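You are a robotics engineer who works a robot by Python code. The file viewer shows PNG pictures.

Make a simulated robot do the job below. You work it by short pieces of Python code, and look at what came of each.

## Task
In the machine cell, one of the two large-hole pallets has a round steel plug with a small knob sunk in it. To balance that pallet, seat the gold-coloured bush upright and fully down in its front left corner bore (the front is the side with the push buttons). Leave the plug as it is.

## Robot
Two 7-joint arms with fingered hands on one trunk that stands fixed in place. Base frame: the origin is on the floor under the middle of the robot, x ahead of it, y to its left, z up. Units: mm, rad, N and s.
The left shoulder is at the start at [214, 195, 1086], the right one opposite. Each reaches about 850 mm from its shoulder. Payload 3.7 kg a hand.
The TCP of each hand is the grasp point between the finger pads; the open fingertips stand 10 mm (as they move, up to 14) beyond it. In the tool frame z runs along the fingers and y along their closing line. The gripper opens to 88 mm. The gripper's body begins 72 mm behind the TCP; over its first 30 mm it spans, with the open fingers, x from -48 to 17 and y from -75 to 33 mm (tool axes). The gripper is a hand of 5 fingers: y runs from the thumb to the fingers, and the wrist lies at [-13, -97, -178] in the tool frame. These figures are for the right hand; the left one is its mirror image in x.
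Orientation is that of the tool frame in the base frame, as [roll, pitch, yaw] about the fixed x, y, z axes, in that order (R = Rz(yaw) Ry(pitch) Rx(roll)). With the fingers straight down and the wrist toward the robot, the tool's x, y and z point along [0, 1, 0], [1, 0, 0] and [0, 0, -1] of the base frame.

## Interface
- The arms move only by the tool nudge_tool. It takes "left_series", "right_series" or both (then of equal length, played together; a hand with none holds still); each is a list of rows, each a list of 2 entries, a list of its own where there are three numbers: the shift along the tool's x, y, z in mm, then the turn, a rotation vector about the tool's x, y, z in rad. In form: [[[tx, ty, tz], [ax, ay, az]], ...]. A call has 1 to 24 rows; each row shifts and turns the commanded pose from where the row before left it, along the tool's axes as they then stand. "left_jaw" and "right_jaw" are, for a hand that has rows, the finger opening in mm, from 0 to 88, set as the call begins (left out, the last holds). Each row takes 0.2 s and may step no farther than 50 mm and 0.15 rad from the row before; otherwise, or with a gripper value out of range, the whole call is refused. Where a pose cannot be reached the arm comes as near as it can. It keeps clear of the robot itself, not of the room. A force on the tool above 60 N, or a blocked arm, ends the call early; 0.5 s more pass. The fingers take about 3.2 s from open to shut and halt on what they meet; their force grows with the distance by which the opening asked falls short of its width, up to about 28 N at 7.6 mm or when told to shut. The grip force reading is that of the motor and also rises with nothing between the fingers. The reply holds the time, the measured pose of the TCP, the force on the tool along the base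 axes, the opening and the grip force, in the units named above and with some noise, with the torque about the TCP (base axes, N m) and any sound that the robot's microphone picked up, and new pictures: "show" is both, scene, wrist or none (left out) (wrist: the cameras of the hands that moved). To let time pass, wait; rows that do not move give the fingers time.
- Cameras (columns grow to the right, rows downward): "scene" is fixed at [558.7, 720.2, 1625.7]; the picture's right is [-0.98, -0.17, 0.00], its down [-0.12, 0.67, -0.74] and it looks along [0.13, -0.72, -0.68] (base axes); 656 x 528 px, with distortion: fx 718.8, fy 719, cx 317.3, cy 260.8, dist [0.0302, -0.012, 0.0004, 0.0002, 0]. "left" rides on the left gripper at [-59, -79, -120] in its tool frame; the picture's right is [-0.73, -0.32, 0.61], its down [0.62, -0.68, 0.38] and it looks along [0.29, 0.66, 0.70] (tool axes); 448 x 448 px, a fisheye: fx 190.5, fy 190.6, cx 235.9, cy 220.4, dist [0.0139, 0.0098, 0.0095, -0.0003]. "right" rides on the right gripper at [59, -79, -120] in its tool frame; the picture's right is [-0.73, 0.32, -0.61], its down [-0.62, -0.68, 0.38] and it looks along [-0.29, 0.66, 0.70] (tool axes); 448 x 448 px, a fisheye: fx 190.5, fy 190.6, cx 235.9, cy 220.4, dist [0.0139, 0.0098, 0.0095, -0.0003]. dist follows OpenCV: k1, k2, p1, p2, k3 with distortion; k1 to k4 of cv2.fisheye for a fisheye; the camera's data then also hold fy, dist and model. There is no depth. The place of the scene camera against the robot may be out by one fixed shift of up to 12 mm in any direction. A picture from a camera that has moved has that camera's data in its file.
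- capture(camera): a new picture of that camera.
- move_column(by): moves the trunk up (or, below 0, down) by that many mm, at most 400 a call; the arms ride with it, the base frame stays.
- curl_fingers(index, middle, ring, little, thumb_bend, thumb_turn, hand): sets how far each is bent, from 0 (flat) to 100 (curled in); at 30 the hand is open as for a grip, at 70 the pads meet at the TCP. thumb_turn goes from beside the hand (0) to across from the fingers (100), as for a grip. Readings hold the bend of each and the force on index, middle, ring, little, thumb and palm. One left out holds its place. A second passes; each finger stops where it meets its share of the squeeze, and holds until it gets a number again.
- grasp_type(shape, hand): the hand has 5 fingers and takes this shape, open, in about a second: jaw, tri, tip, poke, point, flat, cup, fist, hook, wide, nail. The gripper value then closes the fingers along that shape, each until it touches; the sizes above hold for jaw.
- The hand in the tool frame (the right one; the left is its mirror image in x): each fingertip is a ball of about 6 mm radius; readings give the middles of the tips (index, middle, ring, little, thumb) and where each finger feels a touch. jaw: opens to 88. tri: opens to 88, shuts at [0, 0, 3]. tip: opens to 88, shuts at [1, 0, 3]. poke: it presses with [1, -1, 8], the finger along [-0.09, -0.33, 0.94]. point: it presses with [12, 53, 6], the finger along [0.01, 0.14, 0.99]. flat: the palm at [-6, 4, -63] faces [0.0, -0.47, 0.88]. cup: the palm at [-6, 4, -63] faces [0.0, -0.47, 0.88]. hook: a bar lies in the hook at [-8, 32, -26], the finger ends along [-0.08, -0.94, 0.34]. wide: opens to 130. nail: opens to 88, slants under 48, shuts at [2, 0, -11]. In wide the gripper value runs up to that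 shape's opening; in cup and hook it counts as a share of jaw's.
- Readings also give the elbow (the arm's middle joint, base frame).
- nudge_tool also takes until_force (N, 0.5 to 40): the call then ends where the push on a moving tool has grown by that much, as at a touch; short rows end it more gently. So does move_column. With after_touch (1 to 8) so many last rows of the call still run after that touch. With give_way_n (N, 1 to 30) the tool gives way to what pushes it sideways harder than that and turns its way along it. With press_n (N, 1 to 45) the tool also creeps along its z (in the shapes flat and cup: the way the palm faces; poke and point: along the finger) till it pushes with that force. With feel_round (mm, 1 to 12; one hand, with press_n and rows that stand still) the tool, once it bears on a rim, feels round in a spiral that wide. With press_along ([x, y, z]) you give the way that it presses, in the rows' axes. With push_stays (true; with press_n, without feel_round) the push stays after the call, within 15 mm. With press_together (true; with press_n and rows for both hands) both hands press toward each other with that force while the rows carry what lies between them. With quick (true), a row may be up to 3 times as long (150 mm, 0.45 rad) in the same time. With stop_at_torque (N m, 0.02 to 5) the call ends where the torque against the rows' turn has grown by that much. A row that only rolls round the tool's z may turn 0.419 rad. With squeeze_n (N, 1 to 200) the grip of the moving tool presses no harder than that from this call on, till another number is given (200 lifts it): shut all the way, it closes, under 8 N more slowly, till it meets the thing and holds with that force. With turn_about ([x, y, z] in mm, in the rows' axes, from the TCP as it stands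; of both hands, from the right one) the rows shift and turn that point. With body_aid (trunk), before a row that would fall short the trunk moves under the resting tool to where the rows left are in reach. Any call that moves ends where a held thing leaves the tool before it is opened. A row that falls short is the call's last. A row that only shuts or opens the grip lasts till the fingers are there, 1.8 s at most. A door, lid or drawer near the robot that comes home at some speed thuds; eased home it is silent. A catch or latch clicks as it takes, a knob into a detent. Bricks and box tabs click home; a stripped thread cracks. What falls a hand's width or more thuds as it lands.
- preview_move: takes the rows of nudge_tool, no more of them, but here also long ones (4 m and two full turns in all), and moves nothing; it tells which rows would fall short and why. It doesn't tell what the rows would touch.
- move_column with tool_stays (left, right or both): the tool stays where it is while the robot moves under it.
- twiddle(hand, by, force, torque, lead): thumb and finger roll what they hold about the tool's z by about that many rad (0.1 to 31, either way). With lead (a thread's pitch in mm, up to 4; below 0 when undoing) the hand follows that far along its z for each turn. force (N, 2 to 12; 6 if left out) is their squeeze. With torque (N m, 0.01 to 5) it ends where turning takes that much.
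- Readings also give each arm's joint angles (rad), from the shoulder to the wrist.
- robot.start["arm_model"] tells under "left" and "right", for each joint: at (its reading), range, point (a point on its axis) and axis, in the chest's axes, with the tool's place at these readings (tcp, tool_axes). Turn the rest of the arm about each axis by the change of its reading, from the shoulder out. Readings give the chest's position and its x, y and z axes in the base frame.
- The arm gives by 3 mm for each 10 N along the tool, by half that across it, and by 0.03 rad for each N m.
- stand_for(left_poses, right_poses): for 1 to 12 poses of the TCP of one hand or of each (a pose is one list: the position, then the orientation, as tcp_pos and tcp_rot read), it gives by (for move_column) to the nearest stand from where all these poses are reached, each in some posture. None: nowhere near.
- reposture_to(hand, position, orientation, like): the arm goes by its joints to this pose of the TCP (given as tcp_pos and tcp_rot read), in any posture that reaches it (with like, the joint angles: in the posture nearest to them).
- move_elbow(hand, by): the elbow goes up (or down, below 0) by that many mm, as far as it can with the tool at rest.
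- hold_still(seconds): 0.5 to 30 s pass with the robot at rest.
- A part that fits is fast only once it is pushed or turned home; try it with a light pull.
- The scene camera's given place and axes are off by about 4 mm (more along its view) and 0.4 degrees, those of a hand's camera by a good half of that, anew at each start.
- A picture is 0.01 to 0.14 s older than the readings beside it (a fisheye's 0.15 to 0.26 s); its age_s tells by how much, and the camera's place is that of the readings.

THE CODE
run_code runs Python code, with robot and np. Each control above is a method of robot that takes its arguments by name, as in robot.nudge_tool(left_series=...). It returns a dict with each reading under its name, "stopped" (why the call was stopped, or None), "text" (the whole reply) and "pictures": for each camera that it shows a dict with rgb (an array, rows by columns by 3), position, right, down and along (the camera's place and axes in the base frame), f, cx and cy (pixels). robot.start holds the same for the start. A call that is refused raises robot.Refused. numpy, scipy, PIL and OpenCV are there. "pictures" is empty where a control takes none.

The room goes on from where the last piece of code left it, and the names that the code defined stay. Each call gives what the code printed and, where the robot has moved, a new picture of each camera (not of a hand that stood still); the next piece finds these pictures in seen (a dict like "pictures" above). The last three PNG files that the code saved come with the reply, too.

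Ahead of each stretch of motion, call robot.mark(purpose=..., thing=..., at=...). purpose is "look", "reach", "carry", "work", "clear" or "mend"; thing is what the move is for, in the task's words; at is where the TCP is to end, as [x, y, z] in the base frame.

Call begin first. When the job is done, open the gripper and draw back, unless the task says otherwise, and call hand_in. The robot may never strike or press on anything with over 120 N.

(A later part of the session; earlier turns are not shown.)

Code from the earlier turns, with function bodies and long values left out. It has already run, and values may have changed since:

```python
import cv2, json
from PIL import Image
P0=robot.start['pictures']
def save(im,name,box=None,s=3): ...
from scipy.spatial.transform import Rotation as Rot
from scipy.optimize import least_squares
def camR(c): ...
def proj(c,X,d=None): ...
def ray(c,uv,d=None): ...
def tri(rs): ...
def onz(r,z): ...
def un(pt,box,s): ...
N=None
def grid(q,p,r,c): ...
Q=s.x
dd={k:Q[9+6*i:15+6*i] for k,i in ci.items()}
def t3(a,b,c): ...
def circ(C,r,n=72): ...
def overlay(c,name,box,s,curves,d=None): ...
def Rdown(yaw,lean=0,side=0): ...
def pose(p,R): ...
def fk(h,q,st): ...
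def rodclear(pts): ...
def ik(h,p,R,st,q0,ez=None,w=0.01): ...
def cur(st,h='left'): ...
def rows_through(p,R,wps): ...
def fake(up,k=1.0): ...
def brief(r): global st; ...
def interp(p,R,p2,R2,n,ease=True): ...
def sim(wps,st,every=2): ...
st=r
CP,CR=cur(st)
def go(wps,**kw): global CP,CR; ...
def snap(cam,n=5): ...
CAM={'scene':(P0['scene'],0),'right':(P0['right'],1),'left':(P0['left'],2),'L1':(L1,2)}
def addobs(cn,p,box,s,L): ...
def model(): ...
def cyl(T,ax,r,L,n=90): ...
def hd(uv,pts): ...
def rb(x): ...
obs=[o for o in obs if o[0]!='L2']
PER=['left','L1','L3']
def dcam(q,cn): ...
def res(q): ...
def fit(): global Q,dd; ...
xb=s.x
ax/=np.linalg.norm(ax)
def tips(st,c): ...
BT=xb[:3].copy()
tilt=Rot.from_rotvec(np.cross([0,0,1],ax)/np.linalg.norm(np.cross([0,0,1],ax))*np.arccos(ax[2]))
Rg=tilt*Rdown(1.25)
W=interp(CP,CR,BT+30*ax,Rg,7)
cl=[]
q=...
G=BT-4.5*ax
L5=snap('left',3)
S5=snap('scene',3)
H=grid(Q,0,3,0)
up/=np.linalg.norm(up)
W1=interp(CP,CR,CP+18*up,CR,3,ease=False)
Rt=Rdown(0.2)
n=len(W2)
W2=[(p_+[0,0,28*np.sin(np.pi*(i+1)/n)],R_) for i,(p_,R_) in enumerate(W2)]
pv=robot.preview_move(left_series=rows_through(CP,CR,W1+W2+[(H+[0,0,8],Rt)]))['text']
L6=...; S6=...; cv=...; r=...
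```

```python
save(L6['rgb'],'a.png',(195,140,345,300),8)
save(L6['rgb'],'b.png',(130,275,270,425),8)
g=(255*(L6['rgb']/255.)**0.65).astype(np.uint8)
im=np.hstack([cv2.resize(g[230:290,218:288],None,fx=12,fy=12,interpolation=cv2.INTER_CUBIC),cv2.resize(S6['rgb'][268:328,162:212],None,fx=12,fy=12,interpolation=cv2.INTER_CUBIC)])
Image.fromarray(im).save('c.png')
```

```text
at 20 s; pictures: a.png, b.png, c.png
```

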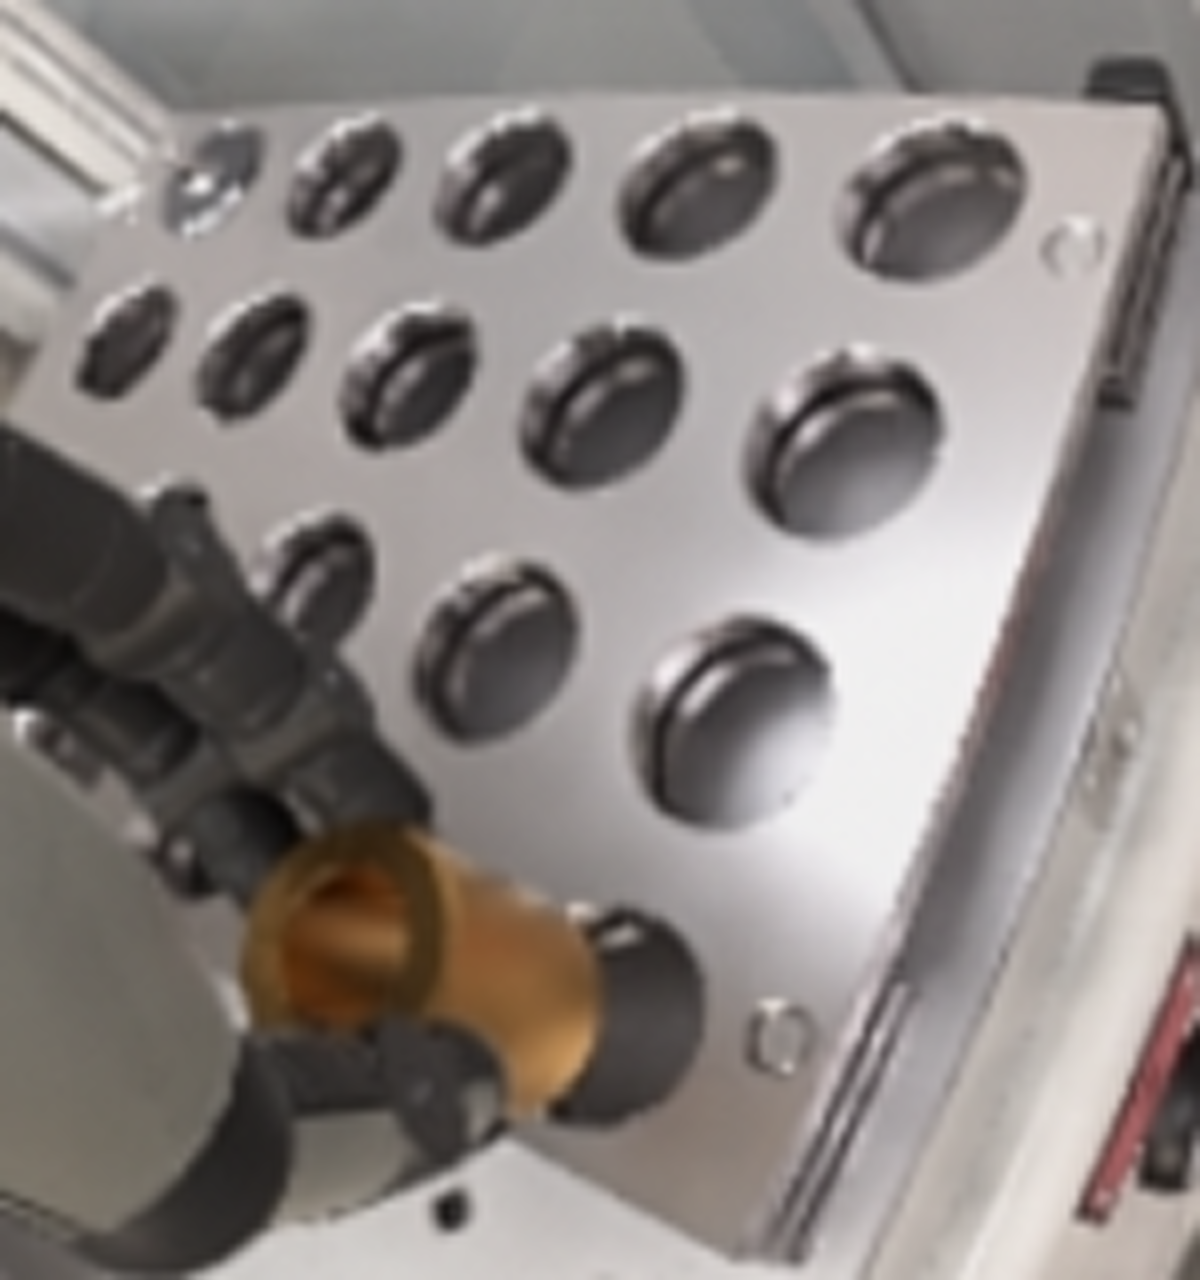

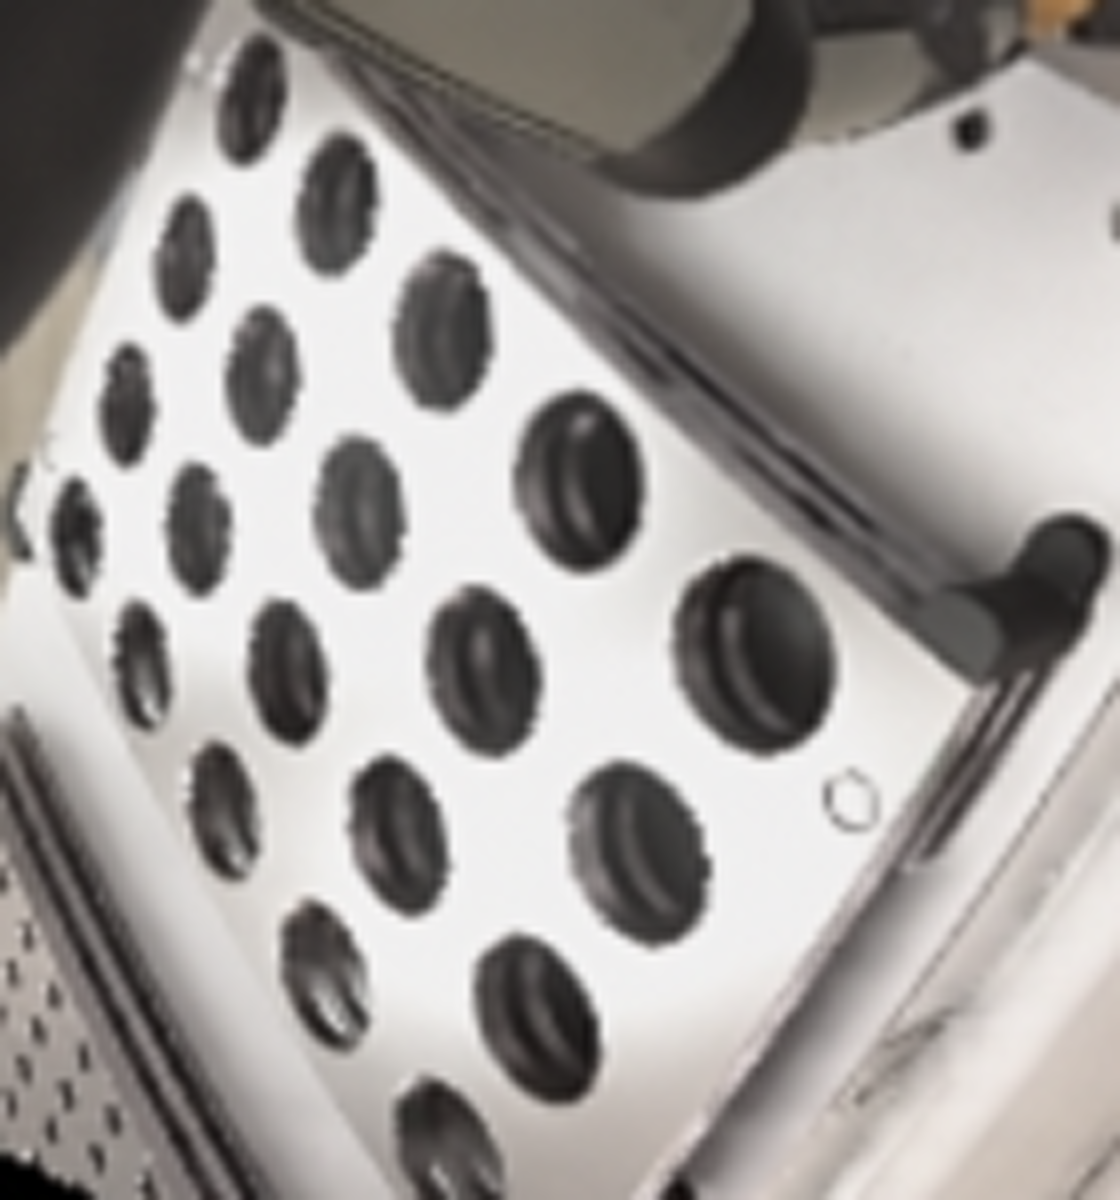

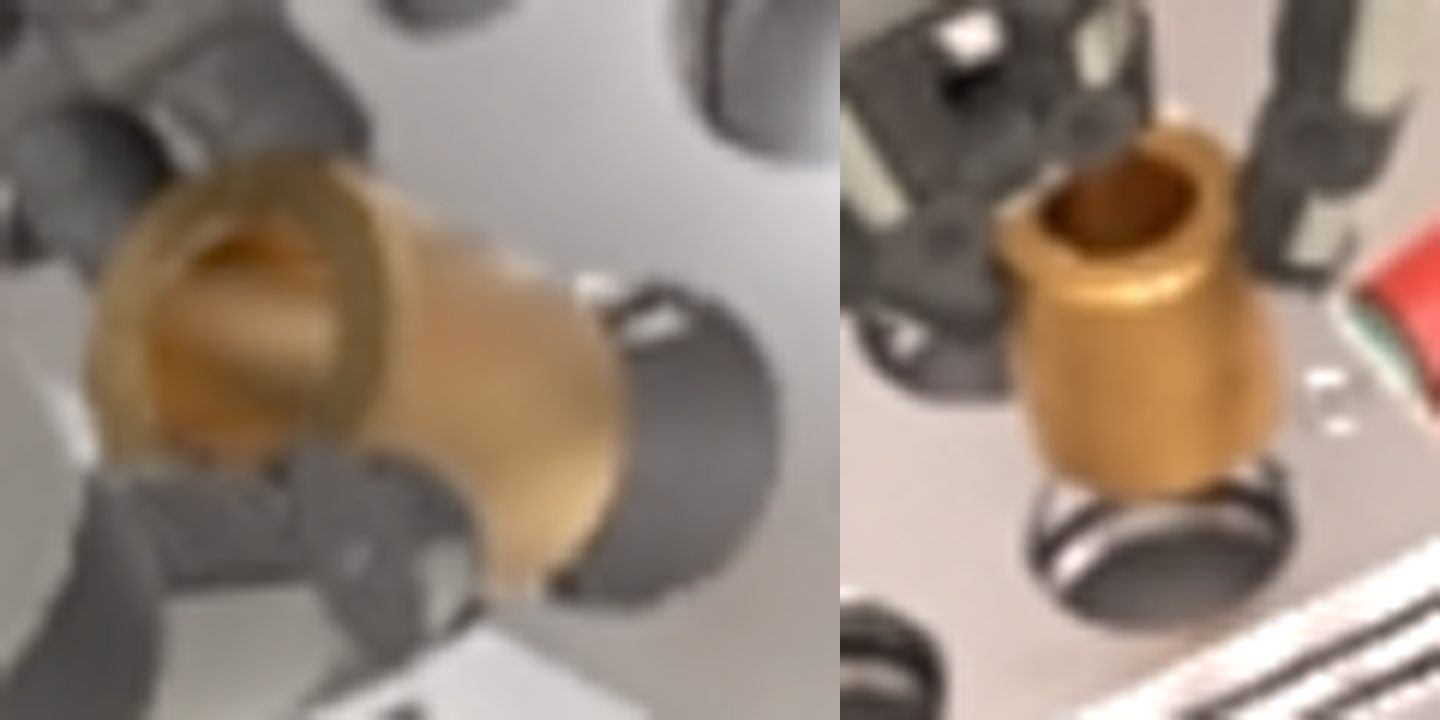

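```python
CAM['L6']=(L6,2); PER.append('L6')
addobs('L6',0,(195,140),8,[[(931,199),(697,186),(502,178),(344,177),N],[(843,443),(601,404),(408,377),(252,356),(126,341)],[(733,722),(496,650),N,N,N],[(610,1015),N,N,N,N]])
addobs('L6',1,(130,275),8,[[(754,654),(580,482),(443,330),(337,203),(252,98)],[(638,854),(484,671),(359,512),(262,375),(186,258)],[(537,1020),(399,836),(288,672),(199,529),(127,404)],[N,(325,976),(224,811),(142,666),(77,539)]])
fit(); H=grid(Q,0,3,0)
sil=[(S6,dd['scene'],[un((p[0]-840,p[1]),(162,268),12) for p in [(998,235),(1012,340),(1026,430),(1065,482),(1140,500),(1220,475),(1275,420),(1283,350),(1238,170),(1190,126)]],un((1120,203),(162-70,268),12)),
     (L6,dcam(Q,'L6'),[un(p,(218,230),12) for p in [(86,370),(110,275),(170,198),(250,157),(330,158),(450,228),(550,280),(610,340),(629,420),(608,505),(555,578),(100,450)]],un((240,342),(218,230),12))]
s=least_squares(rb,[822,141,1025,0,0,13,29.5]); xh=s.x; print(xh,s.fun)
axh=np.array([xh[3],xh[4],1]); axh/=np.linalg.norm(axh); bot=xh[:3]-xh[6]*axh
p,R=cur(st)
print('lean',np.degrees(np.arccos(axh[2])),'bottom',bot,'hole',H,'diff',H-bot,'top in tool',R.inv().apply(xh[:3]-p))
cv=model()[:-2]+[(c,(0,0,255)) for c in cyl(xh[:3],axh,xh[5],xh[6])]
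overlay(S6,'a.png',(150,260,230,335),14,cv+tips(st,S6),dd['scene']); overlay(L6,'b.png',(210,200,310,300),12,cv,dcam(Q,'L6'))
print(t3((756,513),(668,493),(592,399)), tri([ray(P0['scene'],un((756,513),(0,220),4),dd['scene']),ray(L6,un((450,1210),(195,140),8),dcam(Q,'L6'))]))
```

```text
[822.439 140.19    0.788 658.041 303.388   0.788 973.91   40.731  40.425] 
 [[  6.982  -3.215 -18.244  -0.676  -1.807   1.351]
 [  2.025   1.373   0.444 -11.543  -0.196  -1.652]
 [ -0.086  -0.302   1.557  -0.962   4.71    2.208]
 [  0.469  -0.541   0.031   0.357   1.236  -0.709]
 [  0.542  -0.236  -0.65   -0.218   1.016   2.948]
 [ -0.218   0.05    0.948  -0.061  -1.321   0.98 ]
 [ -0.819   0.641   0.114  -0.505   1.163  -2.238]] 0.590294468555735
[1.181 1.111 0.002 1.004 0.976 0.002 1.443 0.108 0.105]
[ 819.795  142.548 1025.023    0.01    -0.013   13.09    29.495] [-0.603 -0.056  0.25   0.143  0.149 -0.27  -0.255  0.572 -0.511 -0.252 -0.267 -0.083  0.077  0.143 -0.022 -0.12   0.384 -0.038  0.113 -0.03   0.006
 -0.07   0.256 -0.151  0.192  0.089 -0.003]
lean 0.9178008741749235 bottom [819.511 142.925 995.532] hole [822.439 140.19  973.91 ] diff [  2.928  -2.735 -21.622] top in tool [ 2.616 -2.027 -3.614]
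(array([812.721, 180.938, 951.271]), [np.float64(0.9710172132389199), np.float64(0.9878534310799606), np.float64(1.728395089730325)]) (array([812.331, 180.593, 952.281]), [np.float64(0.23375024712658068), np.float64(0.2337502471264048)])
at 20 s; pictures: a.png, b.png
```

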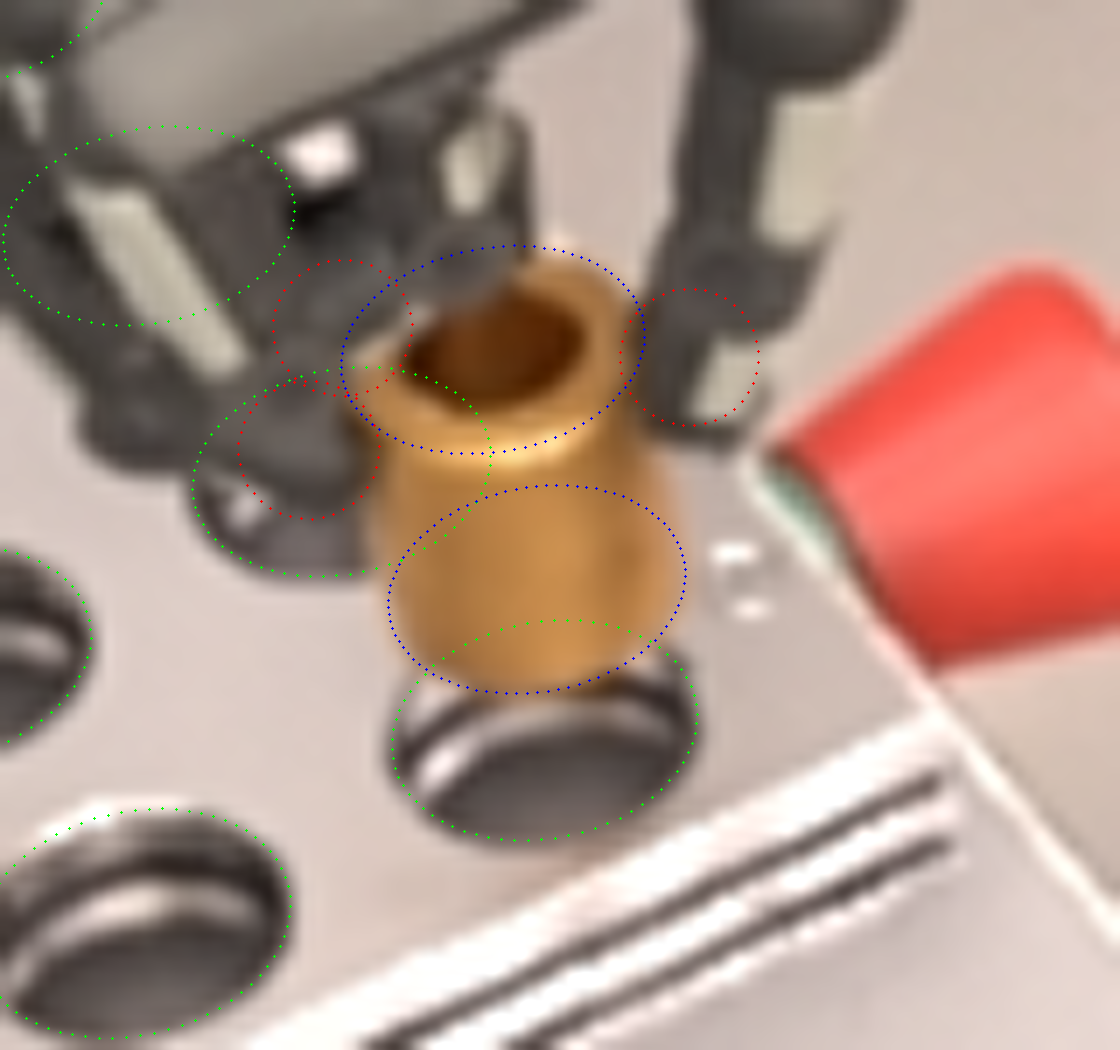

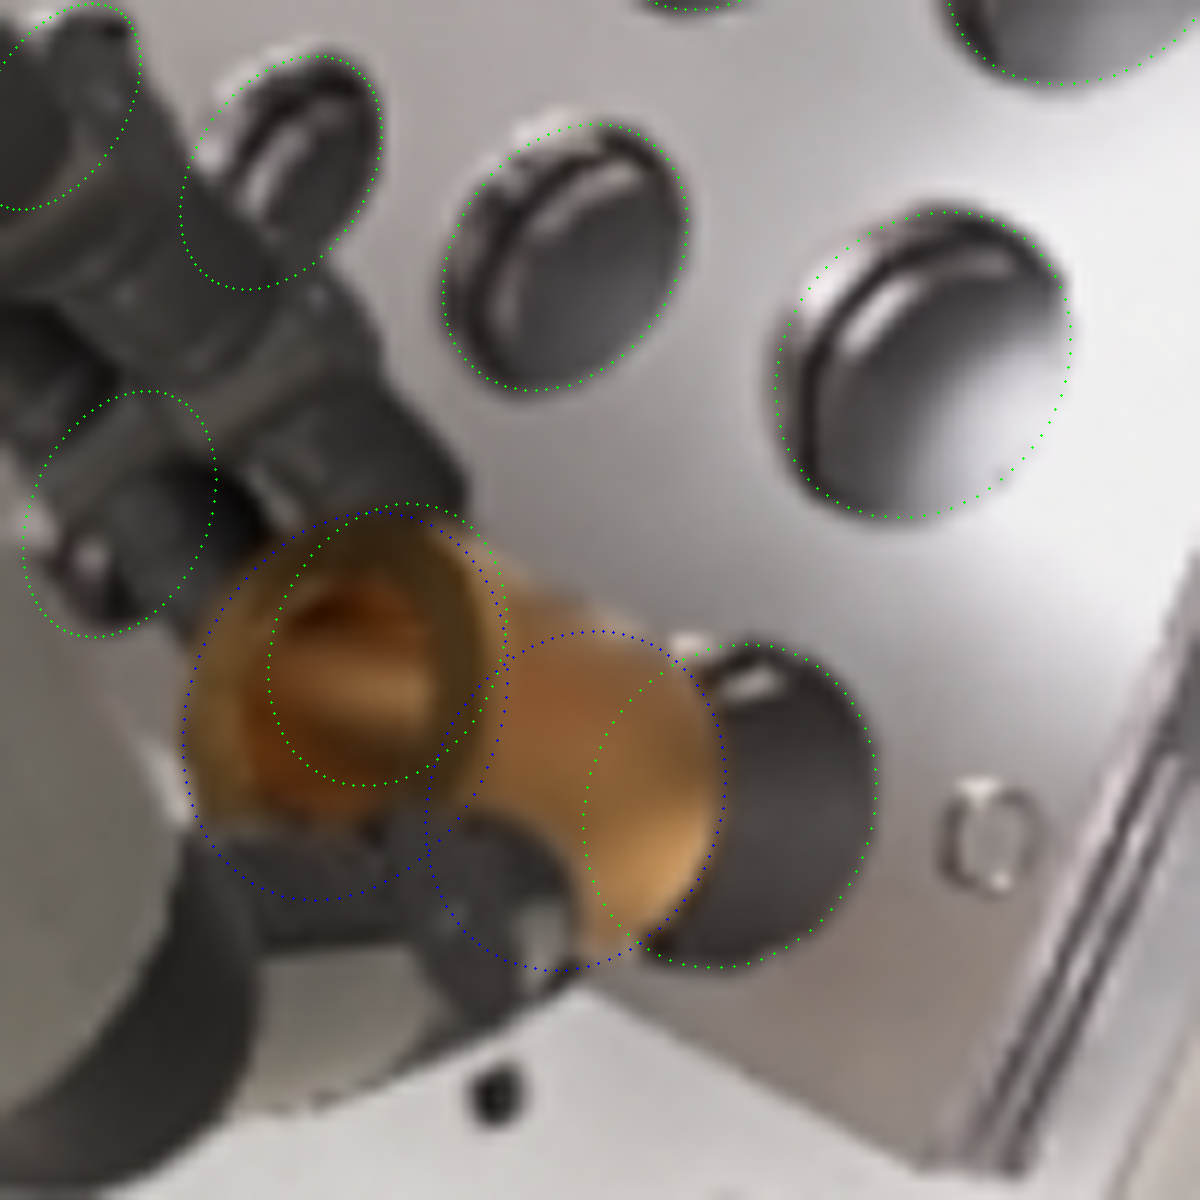

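```python
robot.mark(purpose='carry',thing='gold-coloured bush',at=[825.0,138.0,985.0])
sh=np.array([2.9,-2.7,-18.]); p6=cur(st)[0]
r=go(interp(CP,CR,CP+sh,CR,3),until_force=4)
L7=snap('left',3); S7=snap('scene',3)
# the hand camera's pose against the pallet: align the plate's picture with that of L6
from scipy.ndimage import map_coordinates, gaussian_filter
def gray(c): return gaussian_filter(c['rgb'].astype(float).mean(2),.7)
XS=np.vstack([circ(grid(Q,p_,r_,c_),rr,40) for p_,r_,c_ in [o[1:4] for o in obs if o[0]=='L6' and o[1:4]!=(0,3,0)] for rr in (12.5,13.3,14.1,15,16)])
def samp(g,uv): return map_coordinates(g,[uv[:,1],uv[:,0]],order=1,mode='nearest')
ref=samp(gray(L6),proj(L6,XS,dcam(Q,'L6')))
def align(c):
    g=gray(c); d0=dcam(Q,'L6'); sc=np.array([1,1,1,.003,.003,.003])
    def f(x):
        e=(samp(g,proj(c,XS,d0+x*sc))-ref).reshape(-1,200); e=e-np.median(e,1)[:,None]
        return np.r_[e.ravel()/10,x]
    s=least_squares(f,np.zeros(6)+1e-3,loss='soft_l1'); return d0+s.x*sc
d7=align(L7); print(d7-dcam(Q,'L6'))
def cpose(c,d):
    R=camR(c); return np.array(c['position'])+R@d[:3], R@Rot.from_rotvec(d[3:]).as_matrix()
def carried(c,d,X):
    pa,Ra=cpose(L6,dcam(Q,'L6')); pb,Rb=cpose(c,d); return pb+Rb@Ra.T@(X-pa)
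top7=carried(L7,d7,xh[:3]); bot7=carried(L7,d7,bot); print('moved',cur(st)[0]-p6,'hole - bottom',H-bot7)
cv=model()[:-2]+[(c,(0,0,255)) for c in cyl(top7,top7-bot7,xh[5],xh[6])]
overlay(S7,'a.png',(150,260,230,335),14,cv,dd['scene']); overlay(L7,'b.png',(210,200,310,300),12,cv,d7)
```

```text
stopped None
t 21.5
left_tcp_pos [826.4, 138.4, 1002.9]
left_tcp_rot [-3.139, -0.003, 1.772]
left_ft_force [-0.2, -0.5, -0.4]
left_wrist_torque [0.0, -0.03, -0.01]
left_gripper_width 17.1
left_grip_force 16.0
left_finger forces [9.2, 8.6, 0.0, 0.1, 15.4, 0.1]
left_fingertips [[-7.1, 13.1, 2.9], [7.6, 14.3, 3.4], [20.6, -3.6, -55.1], [30.4, -3.9, -58.9], [-1.6, -18.0, 2.0]]
left_joint angles [1.782, 0.18, -1.901, 0.618, 1.396, -0.908, 0.803]
left_elbow [436.0, 226.3, 1225.7]
chest position [85.8, -0.7, 1226.5]
rod clearance 232
[ 760.6   64.3 1122.3] [0. 0. 0.]
[ 558.7  720.2 1625.7] [0. 0. 0.]
[-2.196 -0.629 -1.72  -0.003  0.     0.003]
moved [  4.1  -2.  -18.5] hole - bottom [-0.329 -0.818 -6.243]
at 21 s; pictures: scene, left, a.png, b.png
```

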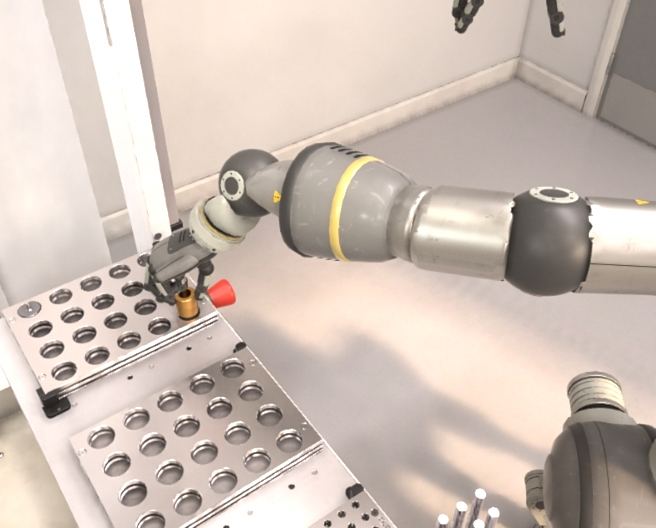

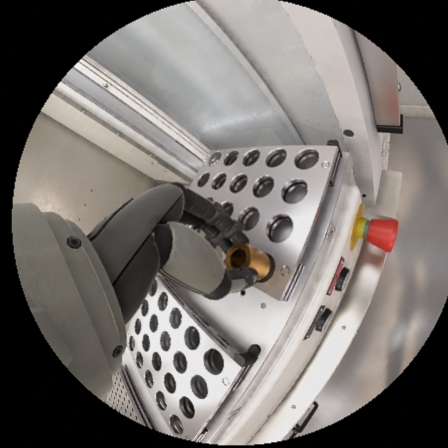

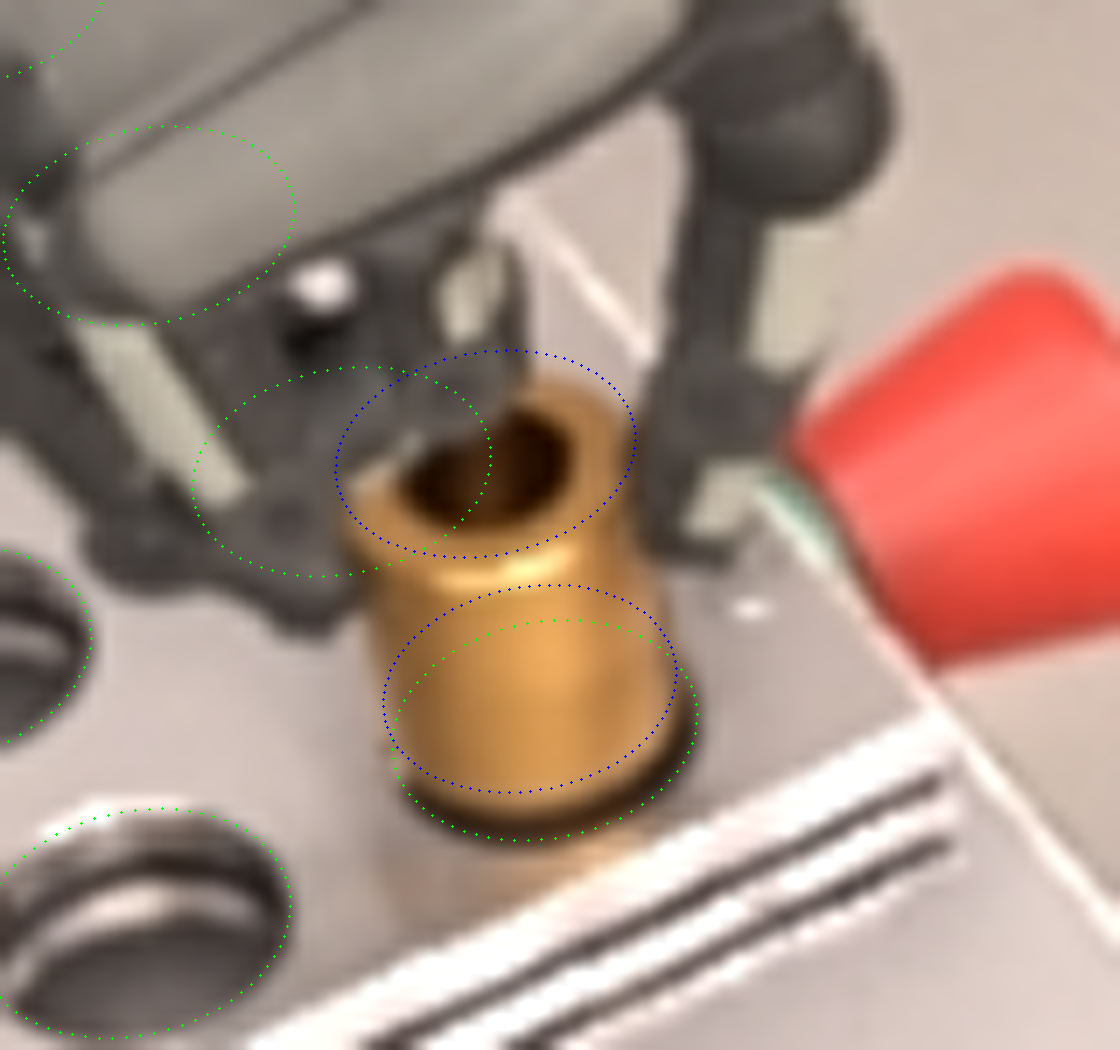

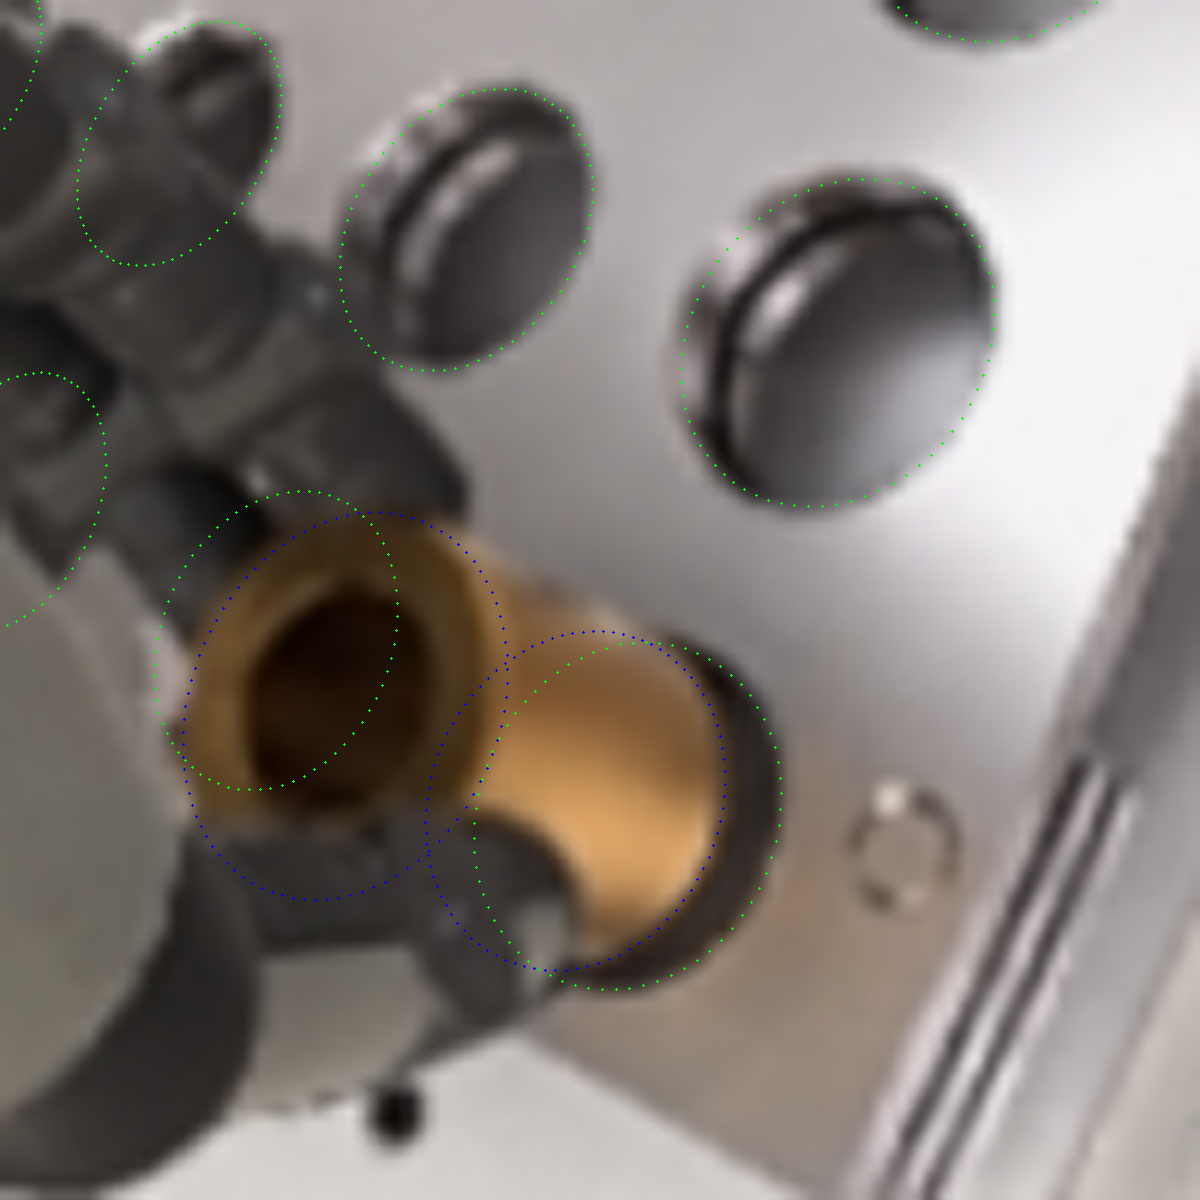

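```python
a=CP+[-0.9,-0.6,-1.5]
W=[(a,CR)]+interp(a,CR,a+[0,0,-17],CR,8,ease=False)
r=go(W,until_force=5); print(CP)
L8=snap('left',3); S8=snap('scene',3); d8=align(L8)
top8=carried(L8,d8,xh[:3]); bot8=carried(L8,d8,bot); print('hole - bottom',H-bot8)
cv=model()[:-2]+[(c,(0,0,255)) for c in cyl(top8,top8-bot8,xh[5],xh[6])[:1]]
overlay(S8,'a.png',(150,260,230,335),14,cv,dd['scene']); overlay(L8,'b.png',(210,200,310,300),12,cv,d8)
```

```text
stopped None
t 23.6
left_tcp_pos [826.2, 138.4, 983.2]
left_tcp_rot [-3.139, -0.003, 1.772]
left_ft_force [-0.1, 0.3, -1.4]
left_wrist_torque [0.0, -0.01, 0.0]
left_gripper_width 16.2
left_grip_force 15.8
left_finger forces [10.3, 7.7, 0.0, 0.0, 15.7, 0.0]
left_fingertips [[-7.1, 13.1, 2.9], [7.6, 14.3, 3.4], [20.6, -3.6, -55.1], [30.4, -3.9, -58.9], [-0.6, -17.5, 2.7]]
left_joint angles [1.751, 0.173, -1.899, 0.602, 1.379, -0.883, 0.812]
left_elbow [440.2, 226.7, 1212.3]
chest position [85.8, -0.7, 1226.5]
rod clearance 233
[824.284 138.4   985.48 ]
[ 759.3   64.2 1103.5] [0. 0. 0.]
[ 558.7  720.2 1625.7] [0. 0. 0.]
hole - bottom [ 0.017  0.18  12.318]
at 24 s; pictures: scene, left, a.png, b.png
```

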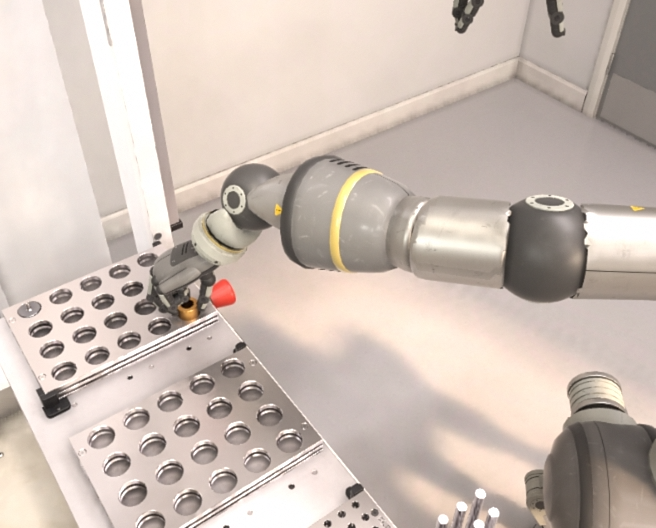

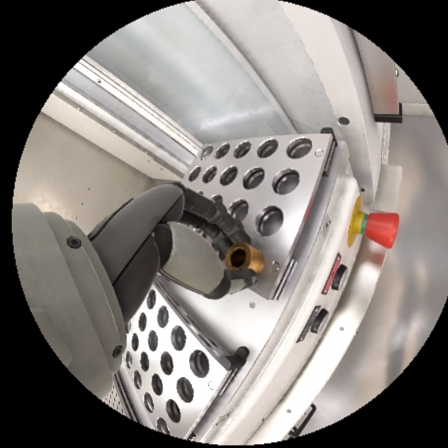

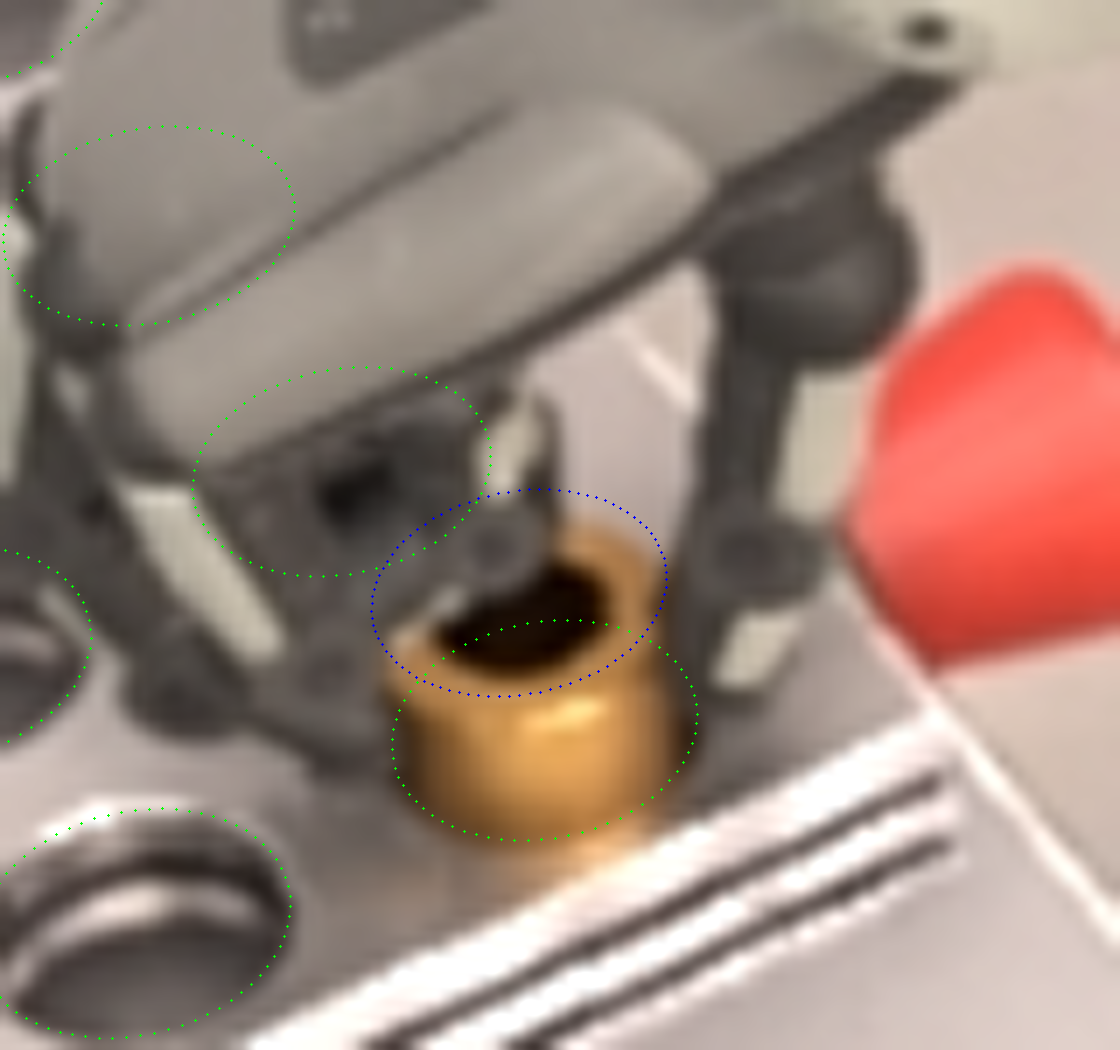

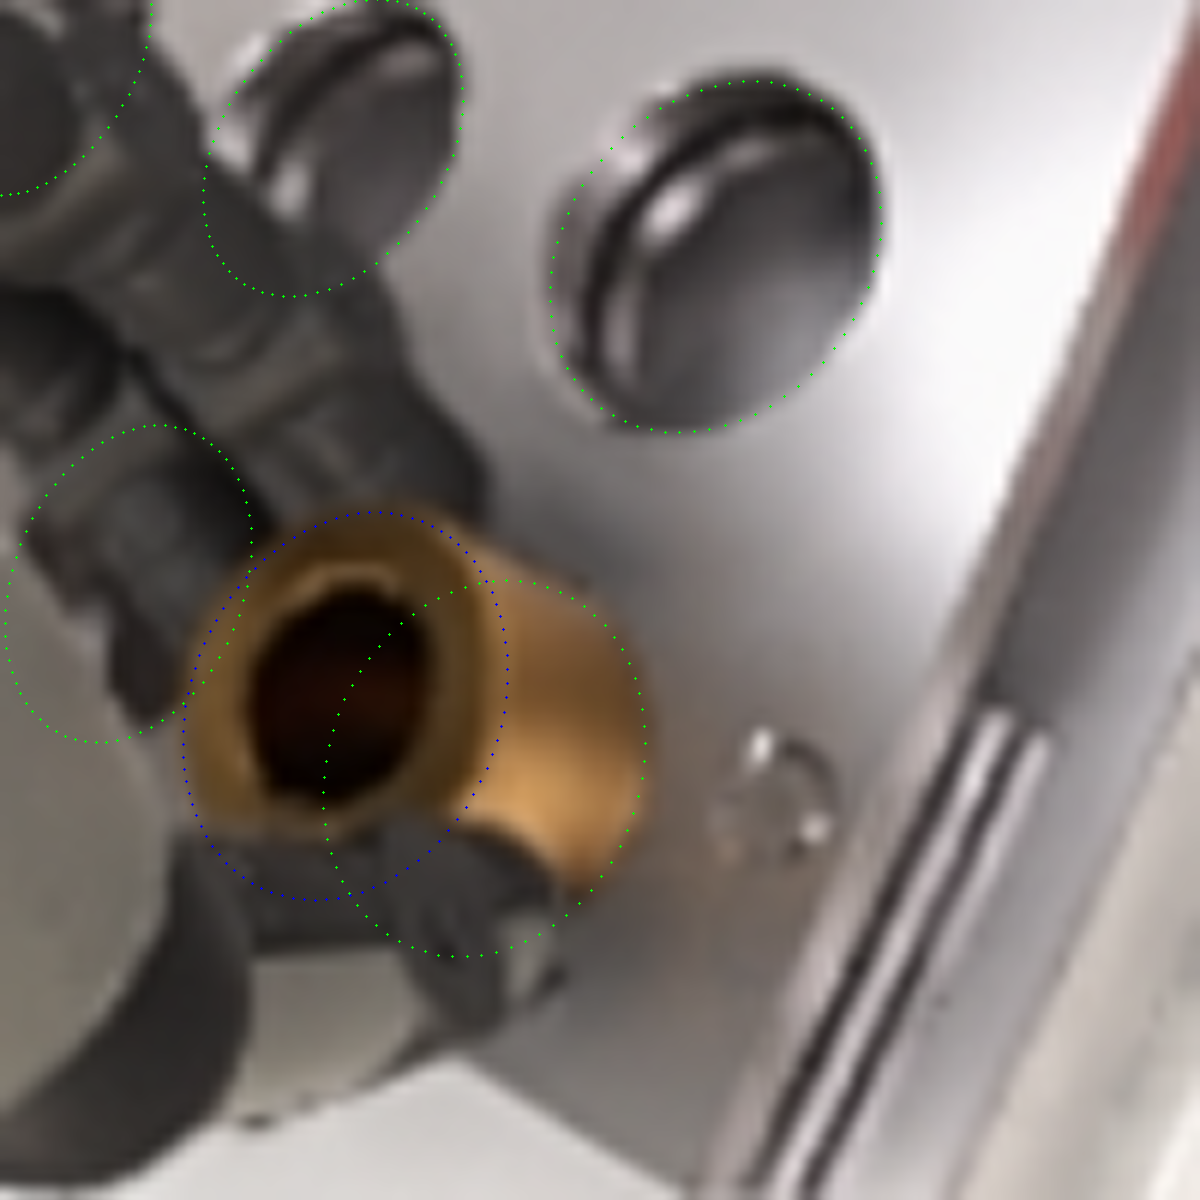

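```python
robot.mark(purpose='clear',thing='gold-coloured bush',at=[826.0,138.4,984.0])
r=go([(CP,CR)],left_jaw=34)
print(r['text'])
L9=snap('left',3); S9=snap('scene',3); d9=align(L9)
cv=model()[:-2]+[(circ(H+[0,0,7.7],13),(0,0,255))]
overlay(S9,'a.png',(150,260,230,335),14,cv,dd['scene']); overlay(L9,'b.png',(210,200,310,300),12,cv,d9)
```

```text
stopped None
t 25.3
left_tcp_pos [823.8, 138.7, 984.6]
left_tcp_rot [-3.141, -0.003, 1.772]
left_ft_force [0.2, 0.4, -0.1]
left_wrist_torque [-0.04, 0.0, -0.02]
left_gripper_width 33.1
left_grip_force 0.1
left_finger forces [0.1, 0.0, 0.0, 0.1, 0.1, 0.1]
left_fingertips [[-7.5, 22.7, 3.8], [7.1, 23.5, 3.1], [21.3, -7.5, -48.4], [31.1, -6.9, -53.9], [0.4, -23.7, 3.3]]
left_joint angles [1.751, 0.173, -1.899, 0.602, 1.379, -0.883, 0.812]
left_elbow [440.2, 226.7, 1212.3]
chest position [85.6, -0.7, 1226.5]
rod clearance 233
t: 25.3
left_tcp_pos: [823.8, 138.7, 984.6]
left_tcp_rot: [-3.141, -0.003, 1.772]
left_ft_force: [0.2, 0.4, -0.1]
left_mean force: [-0.07, -0.07, -0.34]
left_wrist_torque: [-0.04, 0.0, -0.02]
left_gripper_width: 33.1
left_grip_force: 0.1
left_shape: tri
left_bend: [54.0, 54.0, 96.0, 98.0, 55.0, 100.0]
left_finger forces: [0.1, 0.0, 0.0, 0.1, 0.1, 0.1]
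left_fingertips: [[-7.5, 22.7, 3.8], [7.1, 23.5, 3.1], [21.3, -7.5, -48.4], [31.1, -6.9, -53.9], [0.4, -23.7, 3.3]]
left_joint angles: [1.751, 0.173, -1.899, 0.602, 1.379, -0.883, 0.812]
left_elbow: [440.2, 226.7, 1212.3]
right_tcp_pos: [479.9, -20.7, 1305.8]
right_tcp_rot: [-3.137, 0.002, 1.571]
right_ft_force: [-0.1, 0.1, 0.1]
right_mean force: [-0.21, 0.27, -0.12]
right_wrist_torque: [0.05, -0.01, 0.01]
right_gripper_width: 87.9
right_grip_force: 0.1
right_shape: jaw
right_bend: [30.0, 30.0, 30.0, 30.0, 30.0, 97.0]
right_finger forces: [0.0, 0.0, 0.1, 0.1, 0.0, 0.0]
right_fingertips: [[5.1, 49.5, 2.1], [-8.7, 49.7, 2.8], [-22.8, 49.7, 0.8], [-35.9, 48.6, -15.8], [0.0, -50.1, 1.4]]
right_joint angles: [2.171, 0.452, -1.176, 1.932, -1.667, 1.916, -1.721]
right_elbow: [383.5, -314.5, 1357.8]
left joints allow a turn about the tool's z of: [0.524, -0.349]
trunk travel left (down, up): [-243.0, 173.0]
chest position: [85.6, -0.7, 1226.5]
chest axes: [[0.9829, 0.0, -0.1841], [0.0, 1.0, 0.0], [0.1841, 0.0, 0.9829]]
[ 758.8   63.9 1104.1] [0. 0. 0.]
[ 558.7  720.2 1625.7] [0. 0. 0.]
at 25 s; pictures: scene, left, a.png, b.png
```

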